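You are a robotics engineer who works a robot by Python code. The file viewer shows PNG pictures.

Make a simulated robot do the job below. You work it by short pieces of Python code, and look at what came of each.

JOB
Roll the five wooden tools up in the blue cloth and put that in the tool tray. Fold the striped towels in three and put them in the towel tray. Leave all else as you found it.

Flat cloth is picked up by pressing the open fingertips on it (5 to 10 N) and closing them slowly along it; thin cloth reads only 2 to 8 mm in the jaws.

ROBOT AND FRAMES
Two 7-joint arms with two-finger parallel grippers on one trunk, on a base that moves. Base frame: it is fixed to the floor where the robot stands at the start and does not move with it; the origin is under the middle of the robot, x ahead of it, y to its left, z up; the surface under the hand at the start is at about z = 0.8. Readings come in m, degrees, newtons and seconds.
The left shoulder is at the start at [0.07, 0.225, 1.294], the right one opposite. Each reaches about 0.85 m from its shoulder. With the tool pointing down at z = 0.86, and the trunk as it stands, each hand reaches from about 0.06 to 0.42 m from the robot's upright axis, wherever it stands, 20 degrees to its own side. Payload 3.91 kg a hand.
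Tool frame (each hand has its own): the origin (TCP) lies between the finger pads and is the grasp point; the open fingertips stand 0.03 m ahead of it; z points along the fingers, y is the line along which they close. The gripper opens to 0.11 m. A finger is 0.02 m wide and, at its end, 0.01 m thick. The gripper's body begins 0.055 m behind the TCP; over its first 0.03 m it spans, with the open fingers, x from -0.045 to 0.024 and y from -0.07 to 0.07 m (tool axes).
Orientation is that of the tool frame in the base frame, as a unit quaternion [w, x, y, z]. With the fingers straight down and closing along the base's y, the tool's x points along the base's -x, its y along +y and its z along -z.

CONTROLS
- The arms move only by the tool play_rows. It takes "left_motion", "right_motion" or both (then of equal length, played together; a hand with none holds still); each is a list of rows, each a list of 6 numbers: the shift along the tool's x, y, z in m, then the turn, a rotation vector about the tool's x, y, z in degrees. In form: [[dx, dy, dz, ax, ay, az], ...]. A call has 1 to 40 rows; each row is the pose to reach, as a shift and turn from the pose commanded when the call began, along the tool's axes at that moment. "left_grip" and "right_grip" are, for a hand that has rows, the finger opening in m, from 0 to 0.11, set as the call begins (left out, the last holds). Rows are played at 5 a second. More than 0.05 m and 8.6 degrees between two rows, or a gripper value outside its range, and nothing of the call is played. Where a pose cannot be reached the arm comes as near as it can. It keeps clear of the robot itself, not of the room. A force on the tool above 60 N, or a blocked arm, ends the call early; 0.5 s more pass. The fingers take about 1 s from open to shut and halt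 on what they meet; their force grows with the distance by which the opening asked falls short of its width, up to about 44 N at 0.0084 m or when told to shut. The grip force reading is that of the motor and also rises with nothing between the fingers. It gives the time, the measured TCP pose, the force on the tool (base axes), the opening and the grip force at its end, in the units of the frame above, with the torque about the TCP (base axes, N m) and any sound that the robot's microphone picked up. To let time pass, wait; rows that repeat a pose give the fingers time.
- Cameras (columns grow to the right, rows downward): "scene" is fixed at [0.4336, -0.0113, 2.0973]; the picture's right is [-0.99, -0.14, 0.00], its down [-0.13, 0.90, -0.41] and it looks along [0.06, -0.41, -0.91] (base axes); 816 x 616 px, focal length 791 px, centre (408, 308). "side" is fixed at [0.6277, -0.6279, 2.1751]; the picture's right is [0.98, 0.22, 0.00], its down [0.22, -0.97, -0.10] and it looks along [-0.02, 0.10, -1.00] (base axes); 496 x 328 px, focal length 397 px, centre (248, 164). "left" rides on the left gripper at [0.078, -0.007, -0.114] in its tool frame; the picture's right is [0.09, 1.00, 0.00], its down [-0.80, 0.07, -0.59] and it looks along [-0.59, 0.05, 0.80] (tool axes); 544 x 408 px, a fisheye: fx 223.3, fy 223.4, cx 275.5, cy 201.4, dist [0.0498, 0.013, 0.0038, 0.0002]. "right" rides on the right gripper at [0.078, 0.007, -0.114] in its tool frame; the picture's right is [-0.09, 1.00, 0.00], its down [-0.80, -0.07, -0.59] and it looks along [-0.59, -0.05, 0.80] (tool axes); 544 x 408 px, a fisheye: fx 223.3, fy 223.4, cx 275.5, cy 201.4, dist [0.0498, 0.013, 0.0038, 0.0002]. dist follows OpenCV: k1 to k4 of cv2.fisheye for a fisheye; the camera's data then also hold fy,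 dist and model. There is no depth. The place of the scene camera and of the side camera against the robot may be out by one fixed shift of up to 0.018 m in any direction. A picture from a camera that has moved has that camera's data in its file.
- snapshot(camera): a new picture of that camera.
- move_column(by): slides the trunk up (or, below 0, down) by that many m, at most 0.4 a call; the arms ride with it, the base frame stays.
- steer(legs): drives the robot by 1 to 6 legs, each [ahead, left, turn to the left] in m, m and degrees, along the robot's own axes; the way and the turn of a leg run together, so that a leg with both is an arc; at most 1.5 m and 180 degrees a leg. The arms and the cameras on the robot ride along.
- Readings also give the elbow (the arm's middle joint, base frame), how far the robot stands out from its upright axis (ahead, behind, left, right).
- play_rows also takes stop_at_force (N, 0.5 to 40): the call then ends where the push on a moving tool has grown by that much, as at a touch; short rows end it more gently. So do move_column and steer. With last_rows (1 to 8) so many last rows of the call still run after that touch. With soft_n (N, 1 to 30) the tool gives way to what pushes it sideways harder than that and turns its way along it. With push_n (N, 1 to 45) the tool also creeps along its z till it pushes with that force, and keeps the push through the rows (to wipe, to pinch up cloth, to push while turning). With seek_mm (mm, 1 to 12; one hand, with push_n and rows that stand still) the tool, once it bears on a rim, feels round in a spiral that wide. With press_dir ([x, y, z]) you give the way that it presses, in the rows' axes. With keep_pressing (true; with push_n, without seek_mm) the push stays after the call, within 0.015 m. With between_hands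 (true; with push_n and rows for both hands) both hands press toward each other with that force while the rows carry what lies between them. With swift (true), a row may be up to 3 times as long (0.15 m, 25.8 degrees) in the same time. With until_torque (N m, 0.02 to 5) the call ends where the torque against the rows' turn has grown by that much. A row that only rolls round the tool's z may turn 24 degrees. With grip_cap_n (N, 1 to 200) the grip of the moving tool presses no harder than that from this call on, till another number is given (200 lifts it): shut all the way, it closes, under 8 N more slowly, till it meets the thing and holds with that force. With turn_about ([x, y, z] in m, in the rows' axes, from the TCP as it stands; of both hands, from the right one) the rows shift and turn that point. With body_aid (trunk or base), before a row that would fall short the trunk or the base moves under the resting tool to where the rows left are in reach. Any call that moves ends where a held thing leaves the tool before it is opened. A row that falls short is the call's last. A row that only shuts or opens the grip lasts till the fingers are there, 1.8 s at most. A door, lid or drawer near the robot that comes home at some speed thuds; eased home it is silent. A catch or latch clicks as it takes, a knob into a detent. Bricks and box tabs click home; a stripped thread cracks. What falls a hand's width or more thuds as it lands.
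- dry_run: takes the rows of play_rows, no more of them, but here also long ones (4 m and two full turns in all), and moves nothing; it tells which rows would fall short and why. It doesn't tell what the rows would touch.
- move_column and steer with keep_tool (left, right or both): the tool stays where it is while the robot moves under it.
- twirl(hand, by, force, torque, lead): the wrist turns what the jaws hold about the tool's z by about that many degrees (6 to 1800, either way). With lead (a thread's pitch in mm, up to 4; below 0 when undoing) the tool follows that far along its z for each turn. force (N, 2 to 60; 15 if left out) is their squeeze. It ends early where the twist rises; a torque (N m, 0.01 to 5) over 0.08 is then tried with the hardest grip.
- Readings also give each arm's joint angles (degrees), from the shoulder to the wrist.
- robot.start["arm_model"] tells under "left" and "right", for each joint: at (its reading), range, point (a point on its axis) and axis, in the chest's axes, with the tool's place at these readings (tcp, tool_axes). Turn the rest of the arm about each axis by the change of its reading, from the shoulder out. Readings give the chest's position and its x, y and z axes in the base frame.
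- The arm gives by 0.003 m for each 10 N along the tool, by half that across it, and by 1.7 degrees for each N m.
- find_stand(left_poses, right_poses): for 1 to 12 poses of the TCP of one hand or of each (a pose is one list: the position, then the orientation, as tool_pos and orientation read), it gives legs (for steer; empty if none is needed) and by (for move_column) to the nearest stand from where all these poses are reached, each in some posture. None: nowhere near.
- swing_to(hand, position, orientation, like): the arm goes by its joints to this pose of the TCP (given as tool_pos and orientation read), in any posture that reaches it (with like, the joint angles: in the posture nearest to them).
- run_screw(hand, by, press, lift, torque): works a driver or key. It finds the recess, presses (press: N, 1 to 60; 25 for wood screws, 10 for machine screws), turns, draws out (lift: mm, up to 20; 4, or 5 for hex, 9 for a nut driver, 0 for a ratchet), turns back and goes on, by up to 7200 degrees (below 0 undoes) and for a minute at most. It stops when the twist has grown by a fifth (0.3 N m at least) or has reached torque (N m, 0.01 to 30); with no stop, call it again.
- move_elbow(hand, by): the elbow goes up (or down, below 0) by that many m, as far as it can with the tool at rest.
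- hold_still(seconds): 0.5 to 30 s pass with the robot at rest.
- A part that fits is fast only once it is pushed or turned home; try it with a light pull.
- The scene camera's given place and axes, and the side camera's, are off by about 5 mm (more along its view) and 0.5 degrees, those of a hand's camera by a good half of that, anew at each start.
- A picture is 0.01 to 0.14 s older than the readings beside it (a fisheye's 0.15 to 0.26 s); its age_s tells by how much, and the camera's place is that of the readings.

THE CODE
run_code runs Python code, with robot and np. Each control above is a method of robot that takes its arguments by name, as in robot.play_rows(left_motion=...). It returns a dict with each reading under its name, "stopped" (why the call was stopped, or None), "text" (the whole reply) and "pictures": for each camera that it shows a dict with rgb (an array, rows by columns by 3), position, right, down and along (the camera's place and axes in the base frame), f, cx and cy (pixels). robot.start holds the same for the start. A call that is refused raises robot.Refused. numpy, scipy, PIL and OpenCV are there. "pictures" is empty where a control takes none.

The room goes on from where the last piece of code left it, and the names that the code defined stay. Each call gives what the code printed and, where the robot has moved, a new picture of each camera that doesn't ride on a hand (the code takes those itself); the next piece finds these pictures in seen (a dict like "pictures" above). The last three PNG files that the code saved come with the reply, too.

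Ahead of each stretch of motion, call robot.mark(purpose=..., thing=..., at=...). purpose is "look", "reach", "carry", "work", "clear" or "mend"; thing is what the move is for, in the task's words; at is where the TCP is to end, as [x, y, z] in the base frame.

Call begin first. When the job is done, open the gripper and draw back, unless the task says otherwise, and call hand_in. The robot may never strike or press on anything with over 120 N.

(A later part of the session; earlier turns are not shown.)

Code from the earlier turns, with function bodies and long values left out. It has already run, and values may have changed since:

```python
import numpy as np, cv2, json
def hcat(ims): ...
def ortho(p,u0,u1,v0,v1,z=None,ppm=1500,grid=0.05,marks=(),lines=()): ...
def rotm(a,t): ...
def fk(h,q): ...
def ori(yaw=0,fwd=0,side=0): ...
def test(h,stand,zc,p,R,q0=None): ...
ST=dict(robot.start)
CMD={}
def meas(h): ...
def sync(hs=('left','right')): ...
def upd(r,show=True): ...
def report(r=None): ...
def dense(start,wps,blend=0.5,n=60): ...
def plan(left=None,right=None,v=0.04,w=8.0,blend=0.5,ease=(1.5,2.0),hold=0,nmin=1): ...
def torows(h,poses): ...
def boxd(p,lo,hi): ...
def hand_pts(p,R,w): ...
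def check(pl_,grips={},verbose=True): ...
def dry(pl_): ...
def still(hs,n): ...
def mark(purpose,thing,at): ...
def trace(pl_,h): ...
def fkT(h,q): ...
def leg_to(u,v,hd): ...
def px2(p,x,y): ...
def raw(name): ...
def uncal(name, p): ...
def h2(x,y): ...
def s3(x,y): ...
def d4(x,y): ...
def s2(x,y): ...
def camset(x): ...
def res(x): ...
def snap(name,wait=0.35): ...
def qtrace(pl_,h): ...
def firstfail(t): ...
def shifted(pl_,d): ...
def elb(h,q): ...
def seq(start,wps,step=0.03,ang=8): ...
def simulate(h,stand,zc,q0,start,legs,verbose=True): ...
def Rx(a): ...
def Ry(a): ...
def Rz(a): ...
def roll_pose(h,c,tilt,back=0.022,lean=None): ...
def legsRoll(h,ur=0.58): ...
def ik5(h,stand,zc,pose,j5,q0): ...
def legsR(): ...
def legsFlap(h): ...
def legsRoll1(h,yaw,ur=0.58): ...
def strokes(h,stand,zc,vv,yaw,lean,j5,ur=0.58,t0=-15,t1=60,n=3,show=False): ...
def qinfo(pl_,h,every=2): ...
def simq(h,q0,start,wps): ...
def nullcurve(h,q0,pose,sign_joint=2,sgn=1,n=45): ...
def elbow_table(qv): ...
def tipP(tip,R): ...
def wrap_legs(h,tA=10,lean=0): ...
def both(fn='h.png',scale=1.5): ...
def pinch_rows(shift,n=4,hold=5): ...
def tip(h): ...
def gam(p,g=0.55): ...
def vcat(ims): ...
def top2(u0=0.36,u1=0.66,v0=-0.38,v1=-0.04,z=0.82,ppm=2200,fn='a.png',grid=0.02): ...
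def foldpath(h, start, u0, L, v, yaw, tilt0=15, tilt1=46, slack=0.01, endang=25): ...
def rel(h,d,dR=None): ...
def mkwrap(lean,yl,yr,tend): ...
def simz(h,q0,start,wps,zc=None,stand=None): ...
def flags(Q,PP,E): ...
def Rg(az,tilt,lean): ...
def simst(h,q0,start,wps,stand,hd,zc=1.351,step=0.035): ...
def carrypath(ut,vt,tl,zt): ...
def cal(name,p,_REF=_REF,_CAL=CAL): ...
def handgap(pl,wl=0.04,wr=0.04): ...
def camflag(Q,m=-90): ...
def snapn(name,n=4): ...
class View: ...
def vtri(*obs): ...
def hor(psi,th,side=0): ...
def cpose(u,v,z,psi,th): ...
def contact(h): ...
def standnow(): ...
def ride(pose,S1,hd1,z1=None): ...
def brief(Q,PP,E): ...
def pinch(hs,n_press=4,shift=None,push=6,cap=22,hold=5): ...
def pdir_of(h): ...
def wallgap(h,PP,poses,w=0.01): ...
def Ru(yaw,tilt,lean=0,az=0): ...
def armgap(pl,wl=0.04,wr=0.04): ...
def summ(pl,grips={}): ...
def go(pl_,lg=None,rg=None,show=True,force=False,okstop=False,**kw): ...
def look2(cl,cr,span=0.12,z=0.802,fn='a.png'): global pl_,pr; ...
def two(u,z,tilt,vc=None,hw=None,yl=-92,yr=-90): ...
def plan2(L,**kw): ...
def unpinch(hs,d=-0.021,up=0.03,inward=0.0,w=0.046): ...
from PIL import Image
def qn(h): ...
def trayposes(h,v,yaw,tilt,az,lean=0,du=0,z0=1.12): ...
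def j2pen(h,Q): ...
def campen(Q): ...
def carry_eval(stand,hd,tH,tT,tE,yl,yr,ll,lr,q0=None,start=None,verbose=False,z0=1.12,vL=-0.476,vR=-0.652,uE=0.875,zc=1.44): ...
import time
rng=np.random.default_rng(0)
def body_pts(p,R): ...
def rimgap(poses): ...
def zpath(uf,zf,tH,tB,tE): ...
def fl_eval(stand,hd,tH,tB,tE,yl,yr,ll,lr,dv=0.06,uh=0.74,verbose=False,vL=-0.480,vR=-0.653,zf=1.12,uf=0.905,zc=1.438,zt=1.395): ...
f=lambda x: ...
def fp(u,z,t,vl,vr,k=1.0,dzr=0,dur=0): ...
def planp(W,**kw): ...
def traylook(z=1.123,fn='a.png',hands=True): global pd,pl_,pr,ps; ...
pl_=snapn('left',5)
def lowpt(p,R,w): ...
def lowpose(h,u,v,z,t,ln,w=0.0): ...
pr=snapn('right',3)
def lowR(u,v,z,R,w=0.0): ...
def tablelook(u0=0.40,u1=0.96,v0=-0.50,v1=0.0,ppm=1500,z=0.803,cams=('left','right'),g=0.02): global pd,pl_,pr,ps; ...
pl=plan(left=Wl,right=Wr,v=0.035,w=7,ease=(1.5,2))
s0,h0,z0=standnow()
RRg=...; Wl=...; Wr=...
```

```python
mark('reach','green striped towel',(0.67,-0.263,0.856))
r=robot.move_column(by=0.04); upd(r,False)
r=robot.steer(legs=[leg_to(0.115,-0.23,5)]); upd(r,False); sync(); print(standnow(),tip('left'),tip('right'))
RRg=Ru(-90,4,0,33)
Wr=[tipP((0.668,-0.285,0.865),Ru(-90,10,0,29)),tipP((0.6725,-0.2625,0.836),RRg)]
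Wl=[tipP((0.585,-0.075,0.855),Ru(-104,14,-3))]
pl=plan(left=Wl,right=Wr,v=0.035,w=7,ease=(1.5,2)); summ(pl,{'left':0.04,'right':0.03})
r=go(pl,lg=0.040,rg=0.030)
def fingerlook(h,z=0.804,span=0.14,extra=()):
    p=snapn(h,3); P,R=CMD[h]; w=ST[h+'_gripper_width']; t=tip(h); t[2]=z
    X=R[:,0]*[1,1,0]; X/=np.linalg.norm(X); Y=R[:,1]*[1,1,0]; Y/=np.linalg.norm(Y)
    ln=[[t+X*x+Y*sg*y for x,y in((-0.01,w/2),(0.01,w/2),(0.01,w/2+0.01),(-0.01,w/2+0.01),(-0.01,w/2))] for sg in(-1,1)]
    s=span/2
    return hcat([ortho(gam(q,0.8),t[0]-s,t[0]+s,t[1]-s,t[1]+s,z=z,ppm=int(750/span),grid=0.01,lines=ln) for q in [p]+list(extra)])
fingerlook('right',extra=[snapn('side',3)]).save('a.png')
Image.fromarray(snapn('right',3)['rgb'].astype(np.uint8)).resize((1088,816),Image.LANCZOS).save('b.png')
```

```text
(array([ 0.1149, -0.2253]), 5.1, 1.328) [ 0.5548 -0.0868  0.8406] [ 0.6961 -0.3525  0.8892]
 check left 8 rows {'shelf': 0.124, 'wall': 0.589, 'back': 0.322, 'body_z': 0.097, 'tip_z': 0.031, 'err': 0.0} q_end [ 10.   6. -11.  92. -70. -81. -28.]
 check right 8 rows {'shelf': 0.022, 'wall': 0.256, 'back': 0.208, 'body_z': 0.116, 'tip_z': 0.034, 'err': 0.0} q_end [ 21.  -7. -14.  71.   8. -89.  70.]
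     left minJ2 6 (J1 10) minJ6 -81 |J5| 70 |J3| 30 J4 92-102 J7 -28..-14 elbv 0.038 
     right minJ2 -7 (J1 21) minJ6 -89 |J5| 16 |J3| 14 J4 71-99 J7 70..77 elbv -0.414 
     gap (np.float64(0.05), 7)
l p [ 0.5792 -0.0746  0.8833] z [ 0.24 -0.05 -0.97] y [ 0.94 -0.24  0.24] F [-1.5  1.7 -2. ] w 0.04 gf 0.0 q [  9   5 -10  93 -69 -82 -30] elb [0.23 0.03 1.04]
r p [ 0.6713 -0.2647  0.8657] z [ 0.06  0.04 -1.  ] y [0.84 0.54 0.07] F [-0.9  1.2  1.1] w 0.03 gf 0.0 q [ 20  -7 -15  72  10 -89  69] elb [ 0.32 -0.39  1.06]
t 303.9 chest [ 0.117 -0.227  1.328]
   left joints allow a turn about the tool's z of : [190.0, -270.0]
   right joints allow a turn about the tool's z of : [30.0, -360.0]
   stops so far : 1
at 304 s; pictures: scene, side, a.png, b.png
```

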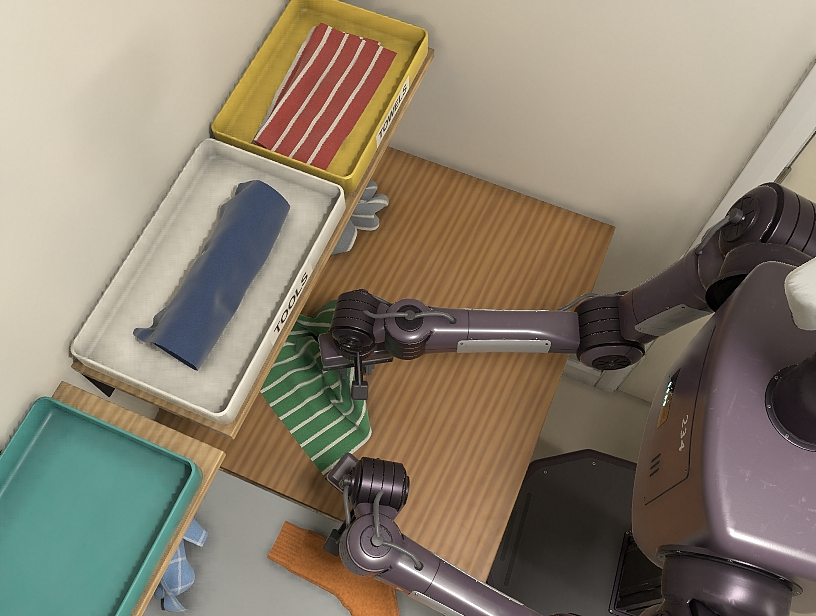

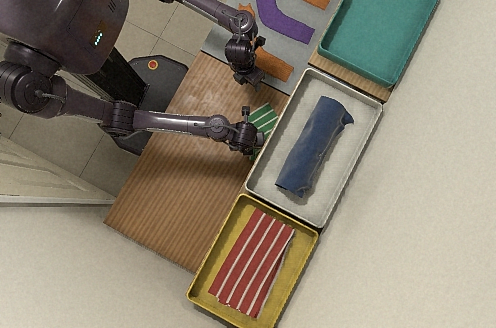

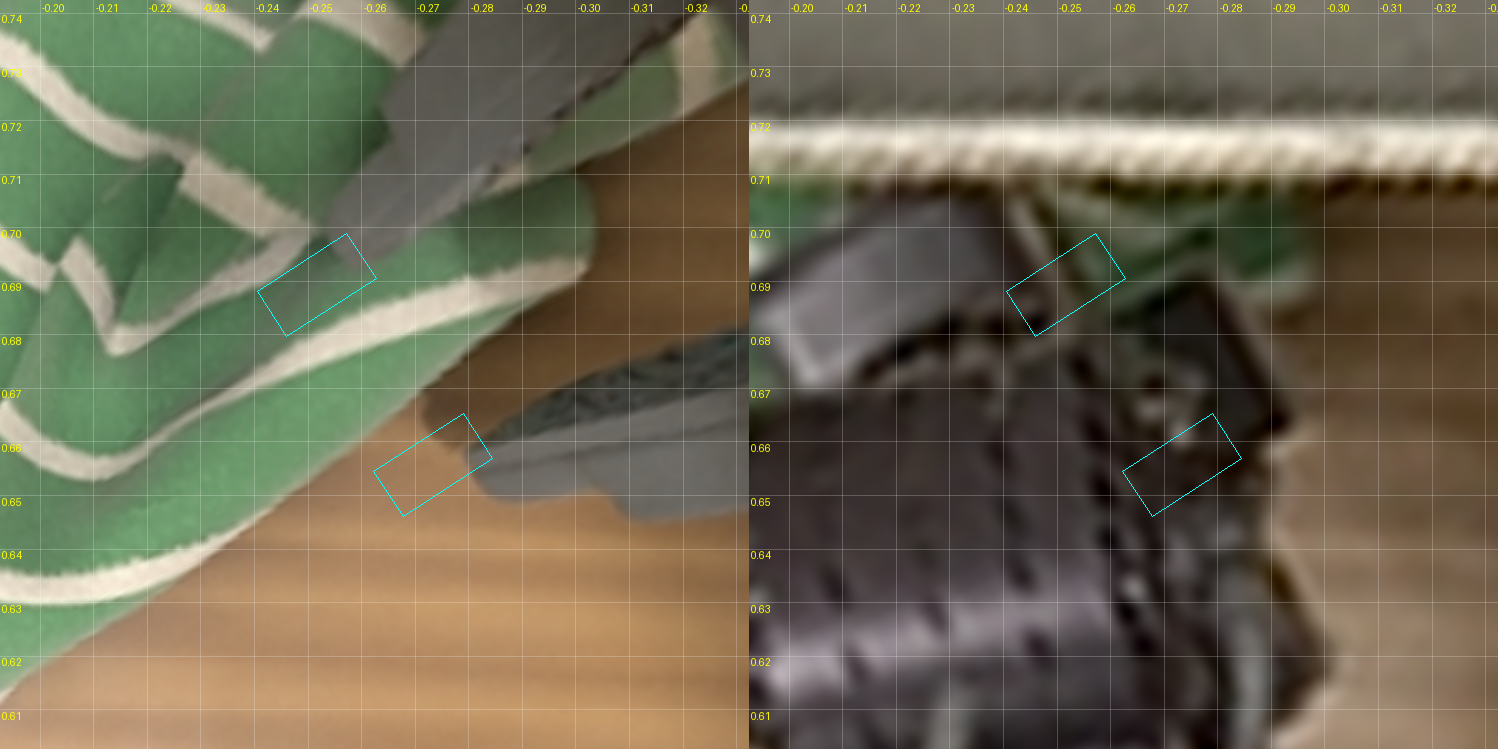

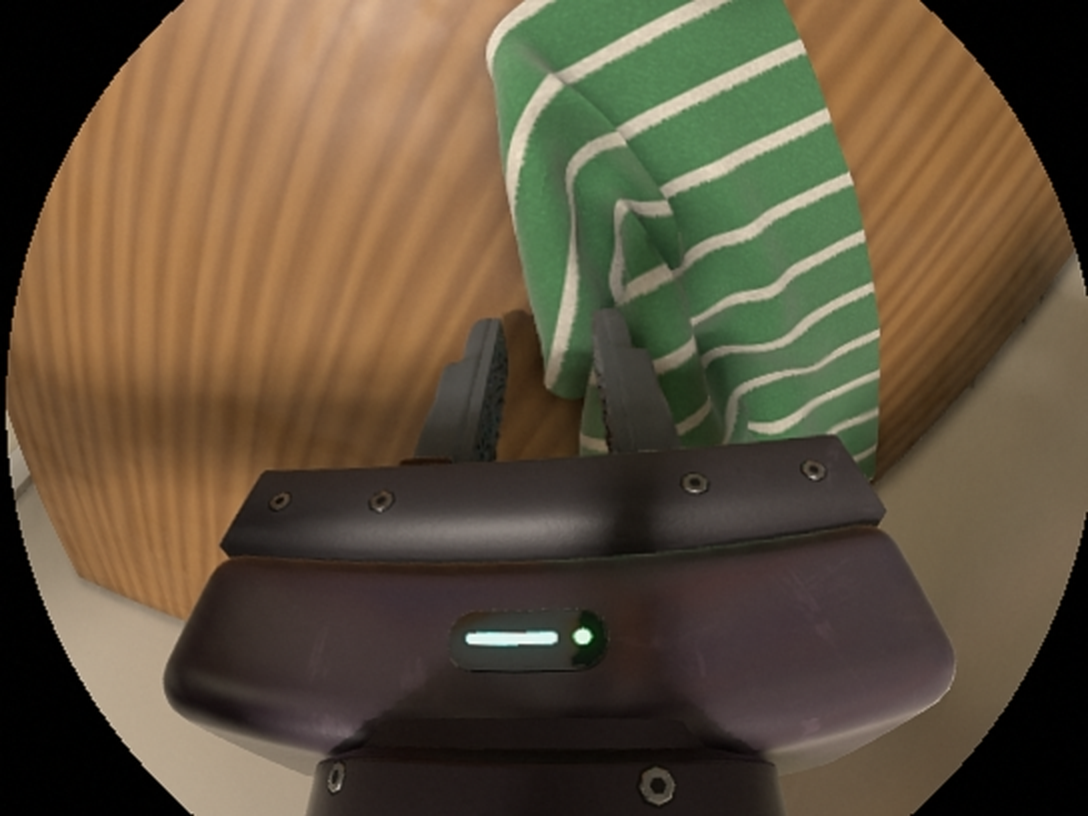

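```python
pl=plan(right=[tipP((0.676,-0.268,0.822),RRg),tipP((0.676,-0.268,0.807),RRg)],v=0.015,ease=(0.8,1))
go(pl,show=False)
n=np.array([np.cos(np.radians(33)),np.sin(np.radians(33)),0])
r=pinch(['right'],n_press=3,shift={'right':n*0.010},push=6,cap=15,hold=4)
Image.fromarray(snapn('right',3)['rgb'].astype(np.uint8)).resize((1088,816),Image.LANCZOS).save('b.png')
```

```text
contact {'right': array([ 0.6713, -0.2604,  0.802 ])} {'right': [-0.8, 0.9, 4.6]}
l p [ 0.5798 -0.0754  0.8833] z [ 0.24 -0.05 -0.97] y [ 0.94 -0.24  0.24] F [-1.   2.6 -2.2] w 0.04 gf 0.0 q [  9   5 -10  93 -69 -81 -30] elb [0.23 0.03 1.04]
r p [ 0.6842 -0.2636  0.8322] z [ 0.07  0.04 -1.  ] y [0.84 0.54 0.08] F [0.6 2.9 6.9] w 0.0037 gf 2.2 q [ 23  -8 -13  63   9 -82  68] elb [ 0.33 -0.39  1.06]
t 307.7 chest [ 0.117 -0.227  1.328]
   left_mean force : [-0.3, 2.7, -2.16]
   right_mean force : [0.19, 0.89, 6.25]
   right joints allow a turn about the tool's z of : [10.0, -360.0]
   stops so far : 1
at 308 s; pictures: scene, side, b.png
```

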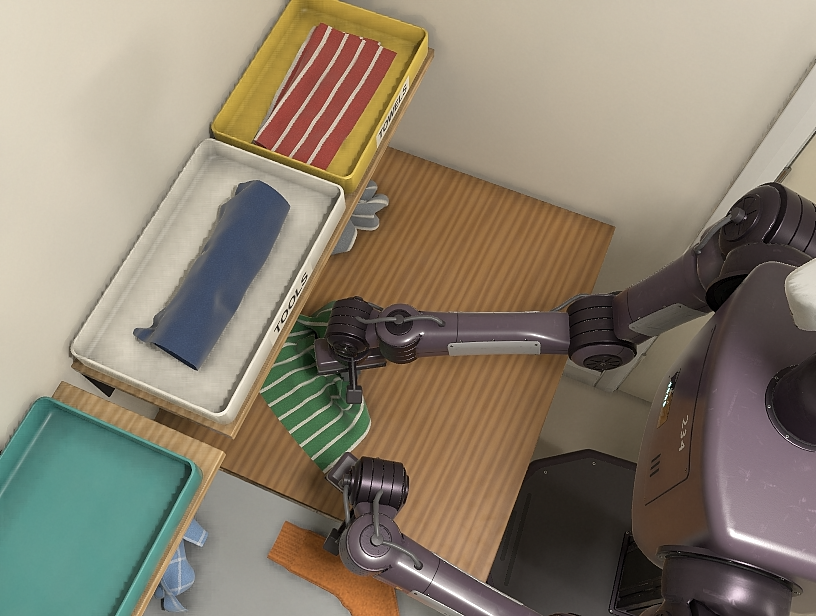

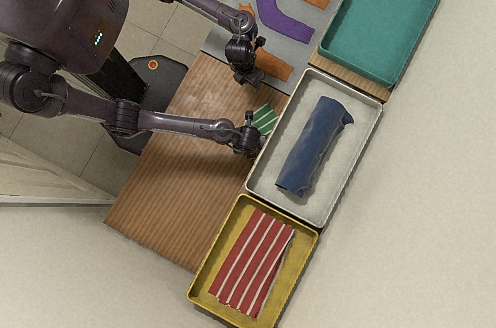

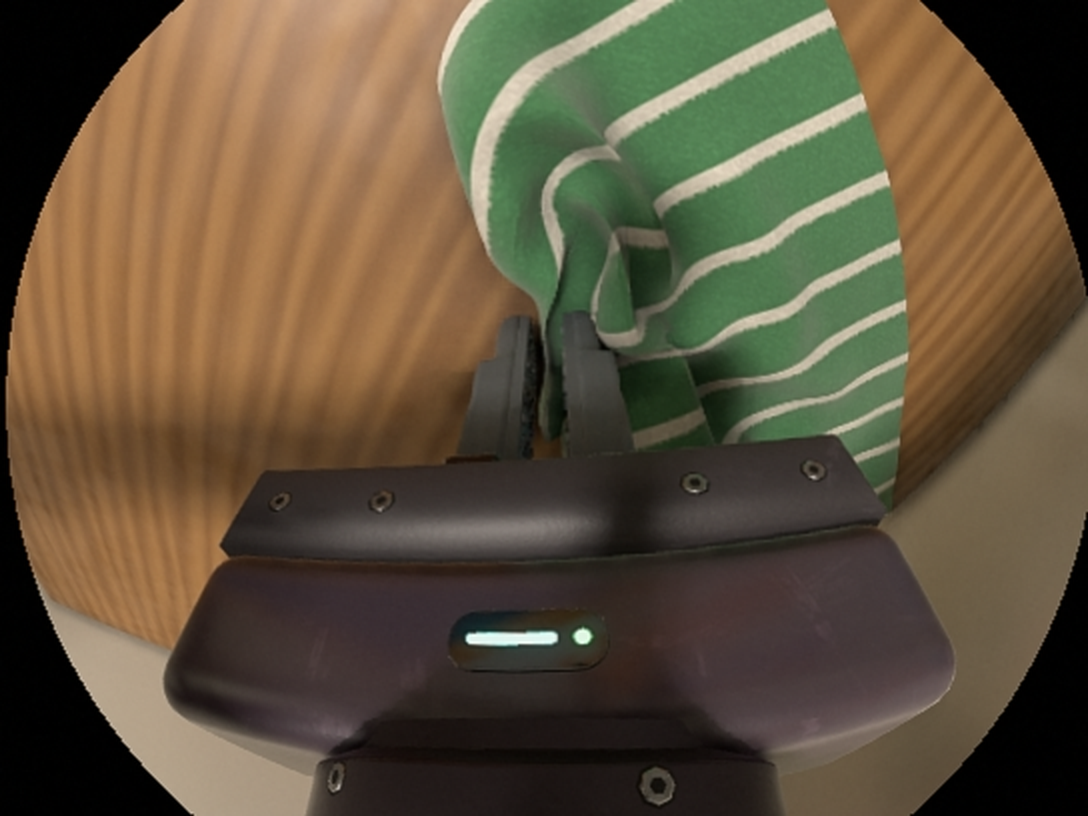

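```python
mark('work','green striped towel',(0.595,-0.305,0.875))
sync(['right'])
Wr=[tipP((0.675,-0.272,0.845),Ru(-90,5,0,28)),tipP((0.595,-0.305,0.848),Ru(-90,4,0,0))]
pl=plan(right=Wr,v=0.025,w=6,ease=(2.5,2)); pl={'right':[CMD['right']]+pl['right']}; summ(pl,{'left':0.04,'right':0.003})
r=go(pl)
tablelook(0.52,0.95,-0.46,-0.02,1750)
Image.fromarray(np.hstack([pl_['rgb'],pr['rgb']]).astype(np.uint8)).resize((1632,612),Image.LANCZOS).save('c.png')
```

```text
check right 10 rows {'shelf': 0.025, 'wall': 0.23, 'back': 0.195, 'body_z': 0.081, 'tip_z': 0.001, 'err': 0.0} q_end [  7.   2. -23.  93.  29. -96.  90.]
     right minJ2 -8 (J1 23) minJ6 -96 |J5| 29 |J3| 23 J4 62-93 J7 68..90 elbv -0.440 
     gap (np.float64(0.051), 1)
l p [ 0.5798 -0.0757  0.8834] z [ 0.24 -0.05 -0.97] y [ 0.94 -0.24  0.24] F [-1.3  3.6 -2.4] w 0.04 gf 0.0 q [  9   5 -10  93 -69 -81 -30] elb [0.23 0.03 1.04]
r p [ 0.5922 -0.3063  0.8764] z [ 0.06 -0.   -1.  ] y [ 1.   -0.    0.06] F [ 1.5  1.3 -0.2] w 0.0022 gf 14.0 q [  7   2 -24  94  30 -96  89] elb [ 0.25 -0.45  1.03]
t 310.2 chest [ 0.117 -0.227  1.328]
   right joints allow a turn about the tool's z of : [120.0, -110.0]
   stops so far : 1
[ 0.585 -0.075  0.855] [ 0.595 -0.305  0.848]
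at 310 s; pictures: scene, side, a.png, b.png, c.png
```

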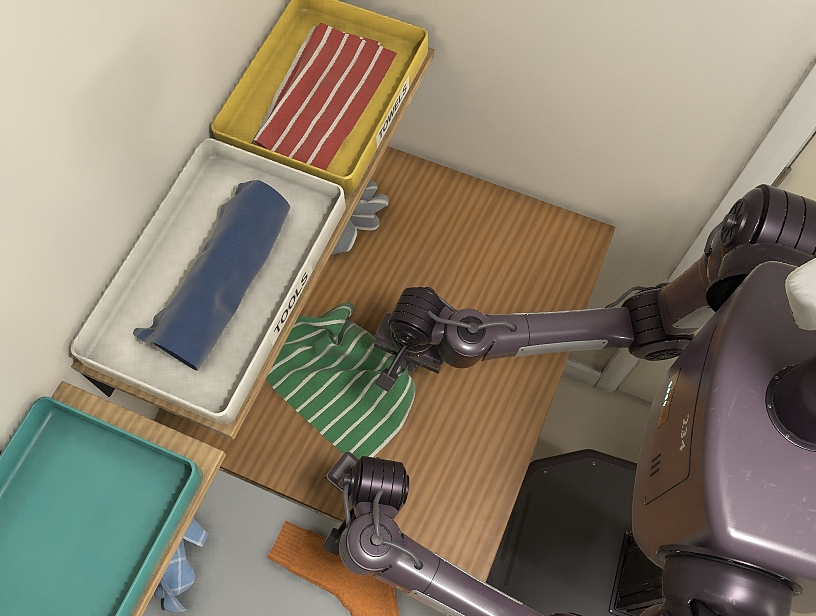

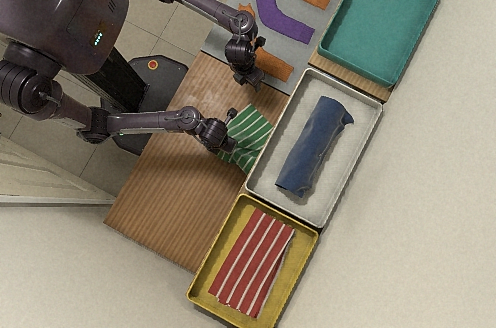

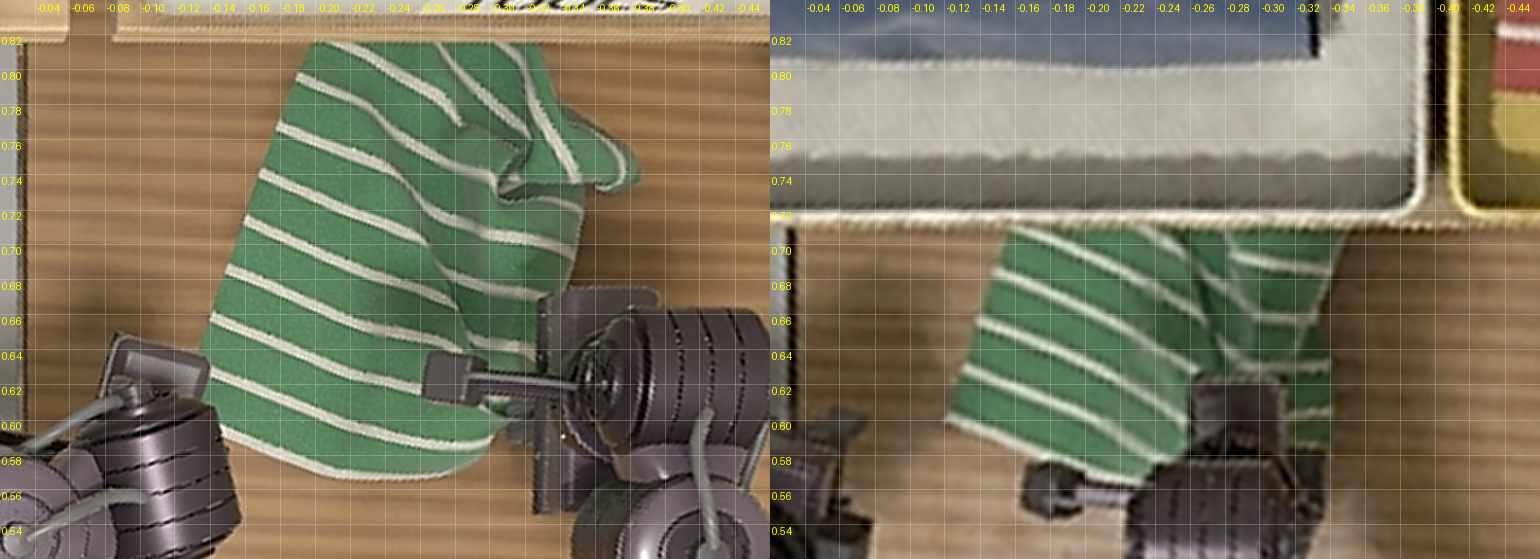

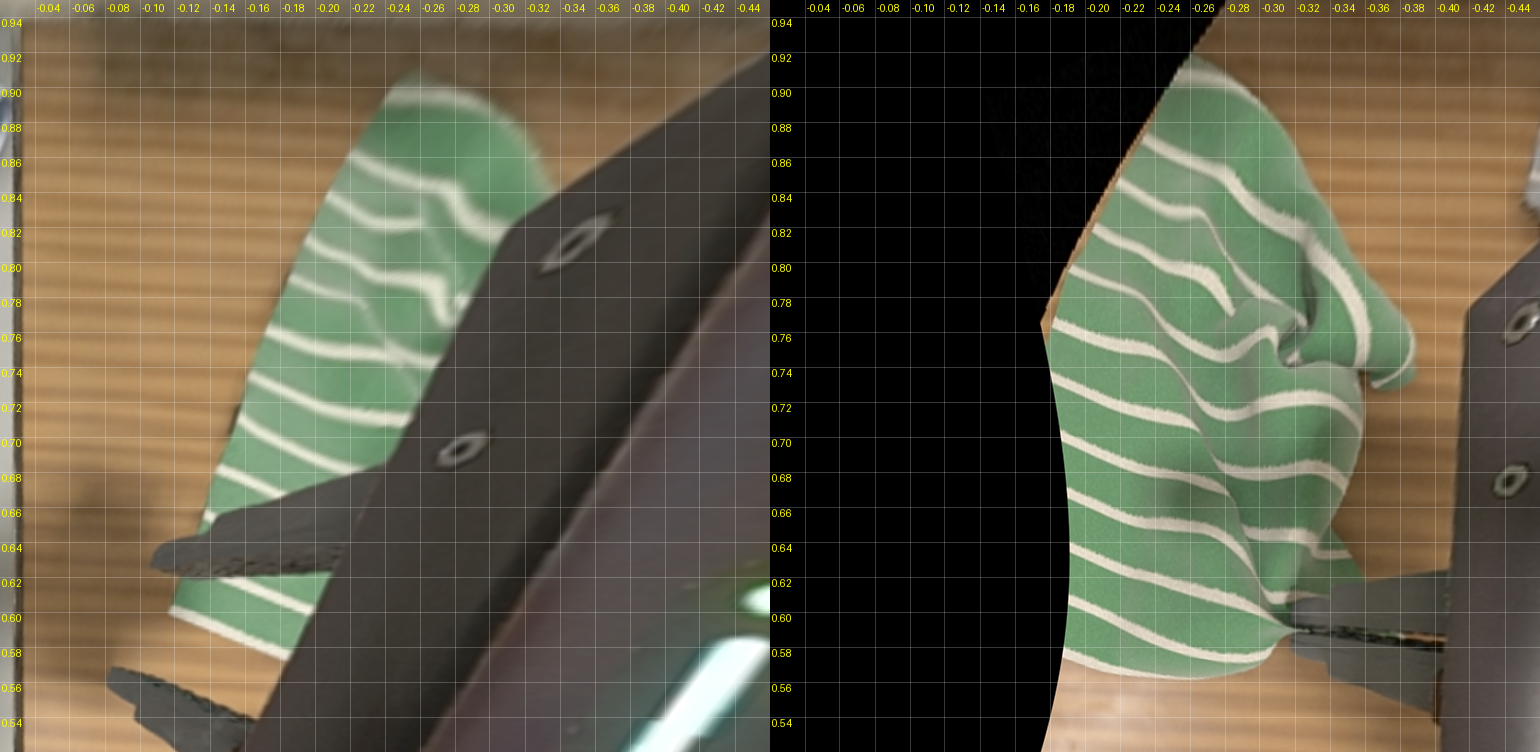

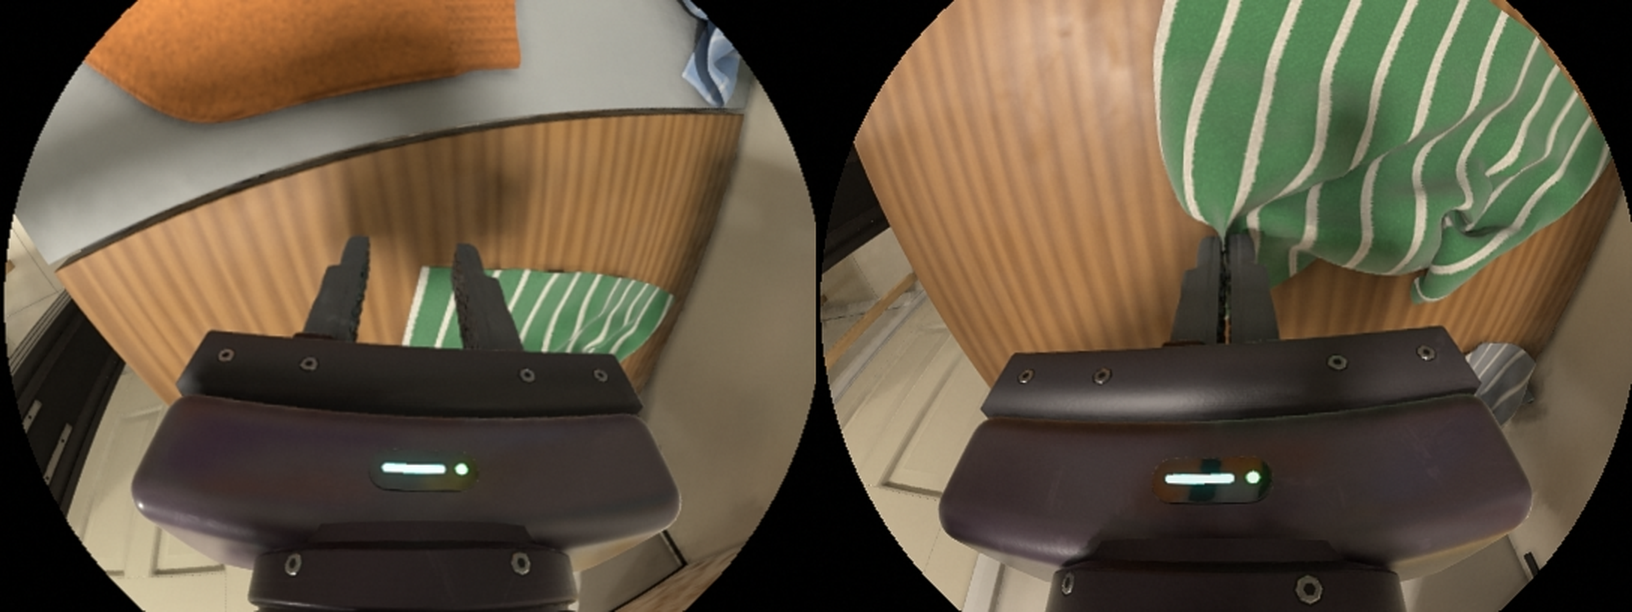

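```python
RLg=Ru(-108,0)
Wl=[tipP((0.64,-0.135,0.845),Ru(-108,3,-1)),tipP((0.652,-0.153,0.825),RLg),tipP((0.652,-0.154,0.807),RLg)]
Wr=[tipP((0.597,-0.308,0.842),Ru(-88,4,7))]
pl=plan(left=Wl,right=Wr,v=0.025,w=6,ease=(1.5,1.5)); summ(pl,{'left':0.04,'right':0.003}); print(dry(pl)[:200])
```

```text
check left 7 rows {'shelf': 0.039, 'wall': 0.511, 'back': 0.232, 'body_z': 0.092, 'tip_z': 0.007, 'err': 0.0} q_end [ 36.  -5. -23.  47. -53. -78. -39.]
 check right 7 rows {'shelf': 0.095, 'wall': 0.231, 'back': 0.295, 'body_z': 0.115, 'tip_z': 0.04, 'err': 0.0} q_end [  3.  -5. -12.  94.  26. -93.  79.]
     left minJ2 -6 (J1 36) minJ6 -87 |J5| 69 |J3| 23 J4 47-89 J7 -39..-30 elbv -0.014 
     right minJ2 -5 (J1 3) minJ6 -95 |J5| 30 |J3| 23 J4 93-94 J7 79..89 elbv -0.439 
     gap (np.float64(0.041), 4)
every row is in reach
at 310 s; pictures: scene, side
```

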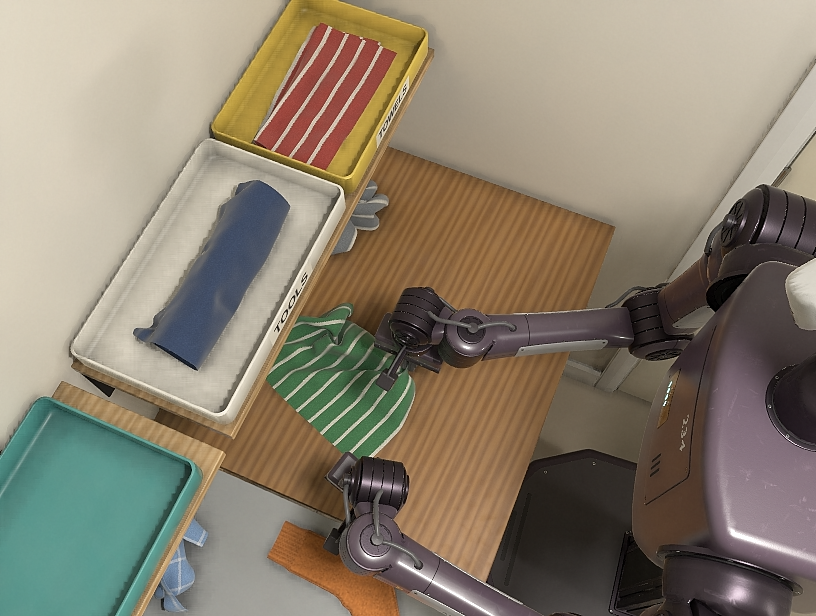

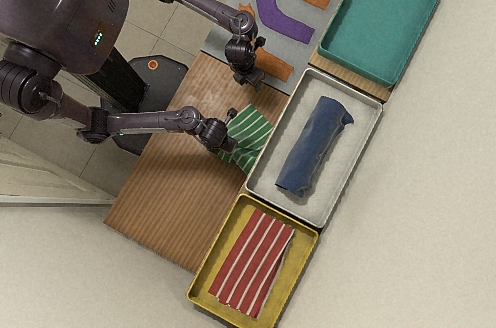

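```python
pl2=plan(left=Wl,v=0.025,w=6,ease=(1.5,1.5)); g=armgap(pl2,0.04,0.003); print(g)
mark('reach','green striped towel',(0.652,-0.154,0.832))
go(pl2 if g[0]>0.016 else pl,show=False)
r=pinch(['left'],n_press=3,push=7,cap=15,hold=7)
Image.fromarray(np.hstack([snapn('left',3)['rgb'],snapn('right',3)['rgb']]).astype(np.uint8)).resize((1632,612),Image.LANCZOS).save('c.png')
```

```text
(np.float64(0.031), 5)
contact {'left': array([ 0.6577, -0.1466,  0.801 ])} {'left': [-1.3, 4.0, 2.6]}
l p [ 0.655  -0.1566  0.8308] z [-0. -0. -1.] y [ 0.95 -0.31 -0.  ] F [-2.4  1.4  7.2] w 0.0025 gf 17.2 q [ 36  -5 -24  46 -52 -77 -40] elb [ 0.36 -0.01  1.1 ]
r p [ 0.5917 -0.3065  0.876 ] z [ 0.06 -0.   -1.  ] y [ 1.   -0.    0.06] F [ 1.3  0.3 -0.4] w 0.0022 gf 14.5 q [  6   2 -24  94  30 -96  89] elb [ 0.25 -0.44  1.03]
t 317.6 chest [ 0.116 -0.227  1.328]
   left_mean force : [-2.03, 2.1, 7.11]
   right_mean force : [1.21, 0.03, -0.21]
   left joints allow a turn about the tool's z of : [220.0, -90.0]
   stops so far : 1
at 318 s; pictures: scene, side, c.png
```

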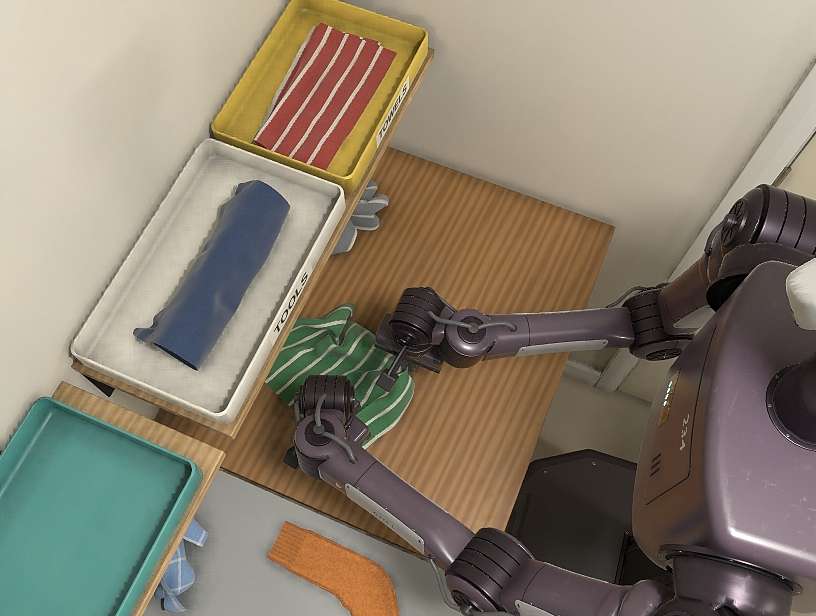

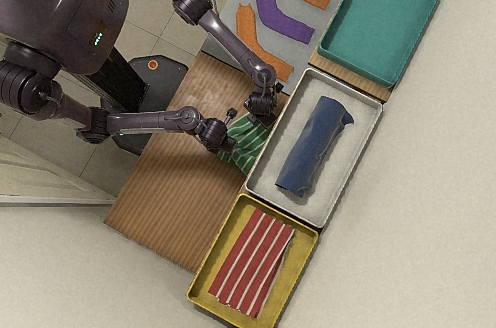

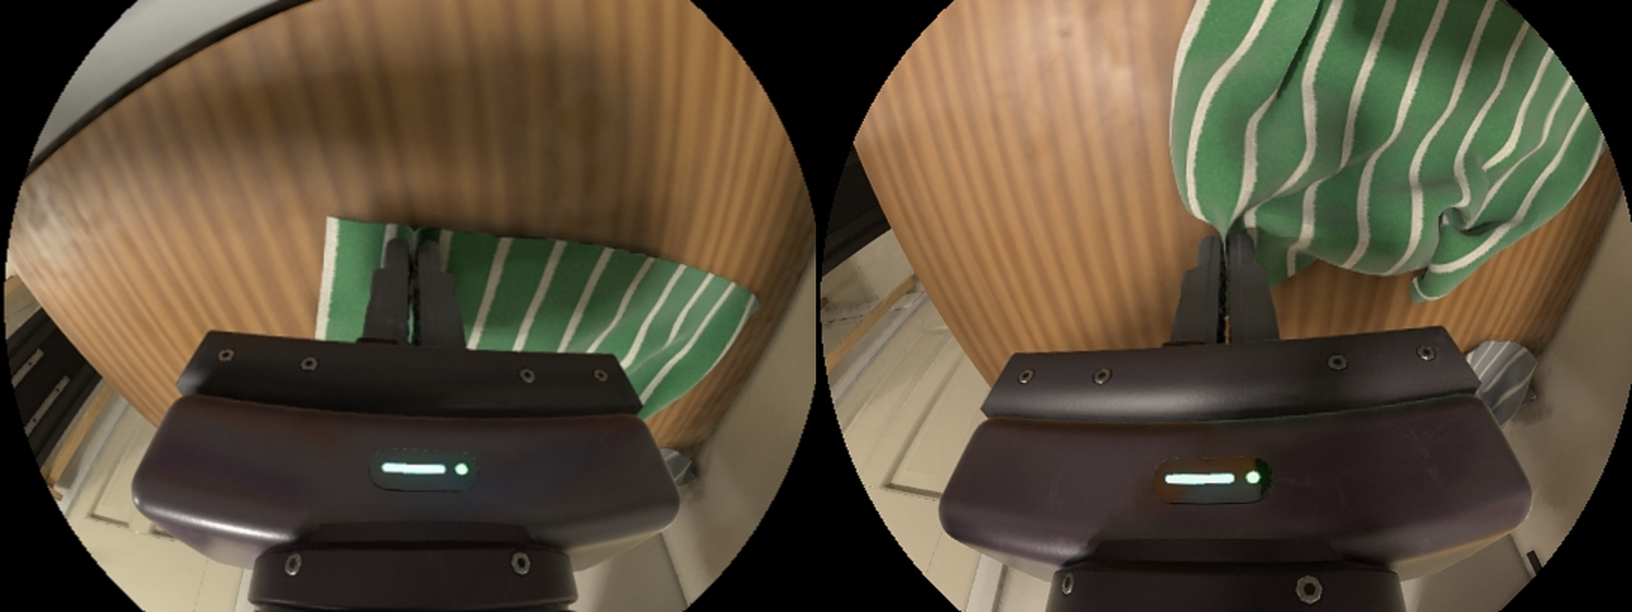

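```python
sync()
GL,GR=-0.143,-0.326
def gp(u,z,t,vl=None,vr=None,yl=-98,yr=-90,dzr=0,dur=0):
    return tipP((u,GL if vl is None else vl,z),Ru(yl,t)),tipP((u+dur,GR if vr is None else vr,z+dzr),Ru(yr,t))
W=[(tipP((0.632,-0.152,0.87),Ru(-105,5)),tipP((0.60,-0.318,0.88),Ru(-90,6))),gp(0.615,0.97,17,yl=-104),gp(0.665,1.10,38,yl=-104)]
pl=planp(W,v=0.035,w=6,ease=(2,2.5)); summ(pl,{'left':0.003,'right':0.003}); print(dry(pl)[:200])
```

```text
check left 11 rows {'shelf': 0.044, 'wall': 0.51, 'back': 0.234, 'body_z': 0.096, 'tip_z': 0.012, 'err': 0.0} q_end [  23.  -16.   -9.  106.  -76. -105.  -28.]
 check right 11 rows {'shelf': 0.048, 'wall': 0.142, 'back': 0.286, 'body_z': 0.132, 'tip_z': 0.051, 'err': 0.0} q_end [  21.   21.  -32.  122.   30. -100.  101.]
     left minJ2 -19 (J1 17) minJ6 -108 |J5| 76 |J3| 23 J4 50-106 J7 -38..-28 elbv -0.084 CAM
     right minJ2 2 (J1 7) minJ6 -102 |J5| 31 |J3| 32 J4 94-122 J7 89..101 elbv -0.528 
     gap (np.float64(0.023), 2)
every row is in reach
at 318 s; pictures: scene, side
```

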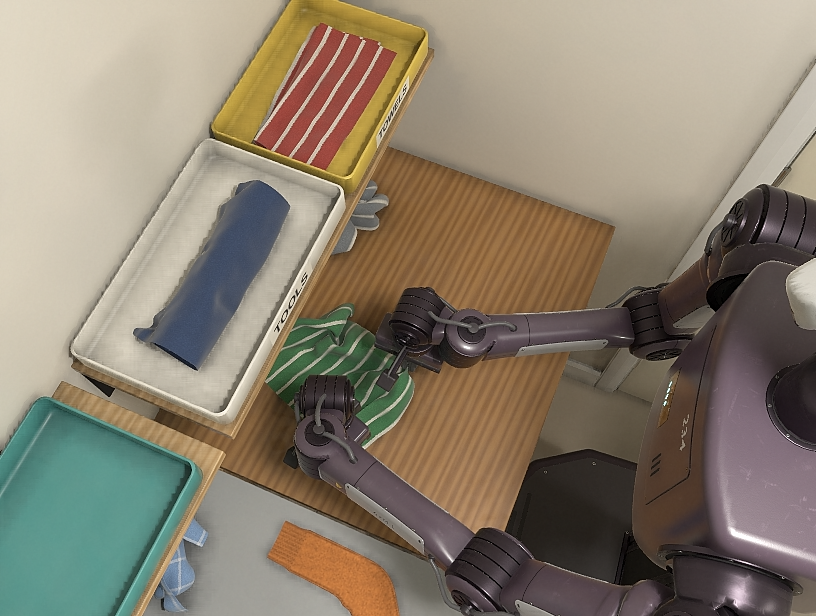

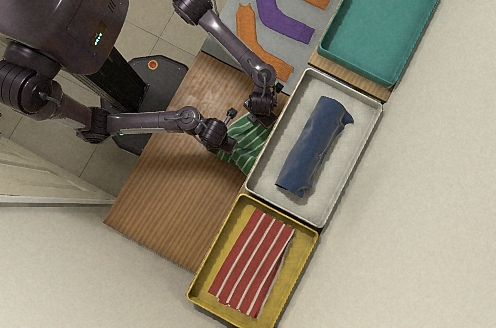

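```python
def armpen(h,Q,PP,E):
    sh=min(min(boxd(x,[0.722,-0.75,1.088],[0.97,0.8,1.158])-r for x,r in [(P[4],0.048),(P[5],0.048),(P[6],0.045)]) for P in PP)
    eg=PP[:,3,1].min()-0.06+0.735
    return 300*E+max(0,-108-Q[:,5].min())*0.5+j2pen(h,Q)+campen(Q)+300*max(0,0.05-eg)+0.2*max(0,35-Q[:,3].min())+0.3*max(0,Q[:,3].max()-134)+0.3*max(0,np.abs(Q[:,4]).max()-72)+300*max(0,0.02-sh)+0.02*np.abs(np.diff(Q,axis=0)).sum()/7
def hang_eval(x,verbose=False,hw=0.0915):
    zc,vc,tH,tL,yl,yr,ll,lr=x; s0,h0,z0=standnow(); pen=0; res={}
    for h,v,yaw,ln in(('left',vc+hw,yl,ll),('right',vc-hw,yr,lr)):
        st=(CMD[h][0]+[0,0,zc-z0],CMD[h][1]); t0=tip(h)
        W=[tipP((0.63,(t0[1]+v)/2,0.98),Ru(yaw,tH*0.5,ln*0.6)),tipP((0.67,v,1.10),Ru(yaw,tH,ln)),tipP((0.685,v,1.07),Ru(yaw,tH*0.95,ln)),tipP((0.56,v,0.94),Ru(yaw,(tH+tL)/2,ln)),tipP((0.45,v,0.835),Ru(yaw,tL,ln)),tipP((0.45,v,0.87),Ru(yaw,tL,ln)),tipP((0.60,v,0.85),Ru(yaw*0.5-46,0,0)),tipP((0.60,v,0.802),Ru(-92,0,0))]
        a=simst(h,qn(h),st,W,s0,h0,zc,step=0.045); pen+=armpen(h,*a); res[h]=W
        if verbose: print(h,brief(*a))
    return pen,res
def search(f,x,sg,lo,hi,T=50,p=0.35):
    x=np.array(x,float); t0=time.time(); best=f(x); n=0
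    while time.time()-t0<T:
        y=np.clip(x+np.array(sg)*rng.normal(size=len(x))*(rng.random(len(x))<p),lo,hi); c=f(y); n+=1
        if c<best: best,x=c,y
    print(n,round(best,2),x.round(3)); return x
f=lambda x:hang_eval(x)[0]+0.04*(abs(x[4]+92)+abs(x[5]+90)+abs(x[6])+abs(x[7]))+0.05*max(0,x[6]-x[7])
XH=search(f,[1.38,-0.27,35,5,-104,-90,-5,0],[0.015,0.015,4,4,4,4,3,3],[1.328,-0.34,25,-8,-112,-100,-14,-10],[1.44,-0.22,50,25,-85,-78,8,12],T=50)
_,RES=hang_eval(XH,True)
```

```text
817 1.59 [  1.417  -0.278  36.732  -2.765 -92.166 -89.927  -0.286   0.3  ]
left [ 30.  -5. -39.  43. -38. -65. -26.] J2>-5 J6>-86 |J5|<55 J4>43 ev -0.02 sh 0.048
right [  7.  -6.  -3.  70.  22. -76.  80.] J2>-6 J6>-91 |J5|<31 J4>70 ev -0.49 sh 0.082
at 318 s; pictures: none, as the robot has not moved
```

```python
mark('work','green striped towel',(0.65,-0.278,1.125))
r=robot.move_column(by=0.085); upd(r,False); sync()
GL,GR=-0.278+0.0915,-0.278-0.0915
W=[gp(0.625,0.985,18,vl=-0.168,vr=-0.342,yl=-96),gp(0.668,1.10,37,yl=-92)]
pl=planp(W,v=0.035,w=6,ease=(1.5,2.5)); summ(pl,{'left':0.003,'right':0.003})
r=go(pl)
ps=snapn('scene',3); pd=snapn('side',3); pl_=snapn('left',3); pr=snapn('right',3)
Image.fromarray(np.hstack([pl_['rgb'],pr['rgb']]).astype(np.uint8)).resize((1632,612),Image.LANCZOS).save('c.png')
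hcat([View(p,(0.68,-0.278,0.95),span=0.42,size=(800,700)).im for p in (ps,pd)]).save('a.png')
```

```text
check left 9 rows {'shelf': 0.025, 'wall': 0.496, 'back': 0.237, 'body_z': 0.177, 'tip_z': 0.095, 'err': 0.0} q_end [ 28.   7. -37. 101. -48. -86. -10.]
 check right 9 rows {'shelf': 0.045, 'wall': 0.166, 'back': 0.283, 'body_z': 0.215, 'tip_z': 0.136, 'err': 0.0} q_end [  4.  14. -21. 119.  32. -85.  87.]
     left minJ2 -4 (J1 34) minJ6 -87 |J5| 56 |J3| 37 J4 52-101 J7 -36..-10 elbv -0.009 
     right minJ2 3 (J1 6) minJ6 -95 |J5| 32 |J3| 24 J4 95-119 J7 87..88 elbv -0.504 
     gap (np.float64(0.021), 2)
l p [ 0.6488 -0.1863  1.1239] z [ 0.61  0.   -0.8 ] y [ 0.79 -0.03  0.61] F [-1.3  3.6 -0.6] w 0.0025 gf 17.8 q [ 27   8 -37 102 -47 -87 -10] elb [0.31 0.05 1.16]
r p [ 0.65   -0.3678  1.1246] z [ 0.6 -0.  -0.8] y [0.8 0.  0.6] F [0.3 1.4 0.3] w 0.0022 gf 13.7 q [  6  16 -23 120  34 -86  88] elb [ 0.25 -0.51  1.12]
t 322.2 chest [ 0.117 -0.228  1.412]
   left joints allow a turn about the tool's z of : [200.0, -300.0]
   right joints allow a turn about the tool's z of : [120.0, -350.0]
   stops so far : 1
at 323 s; pictures: scene, side, c.png, a.png
```

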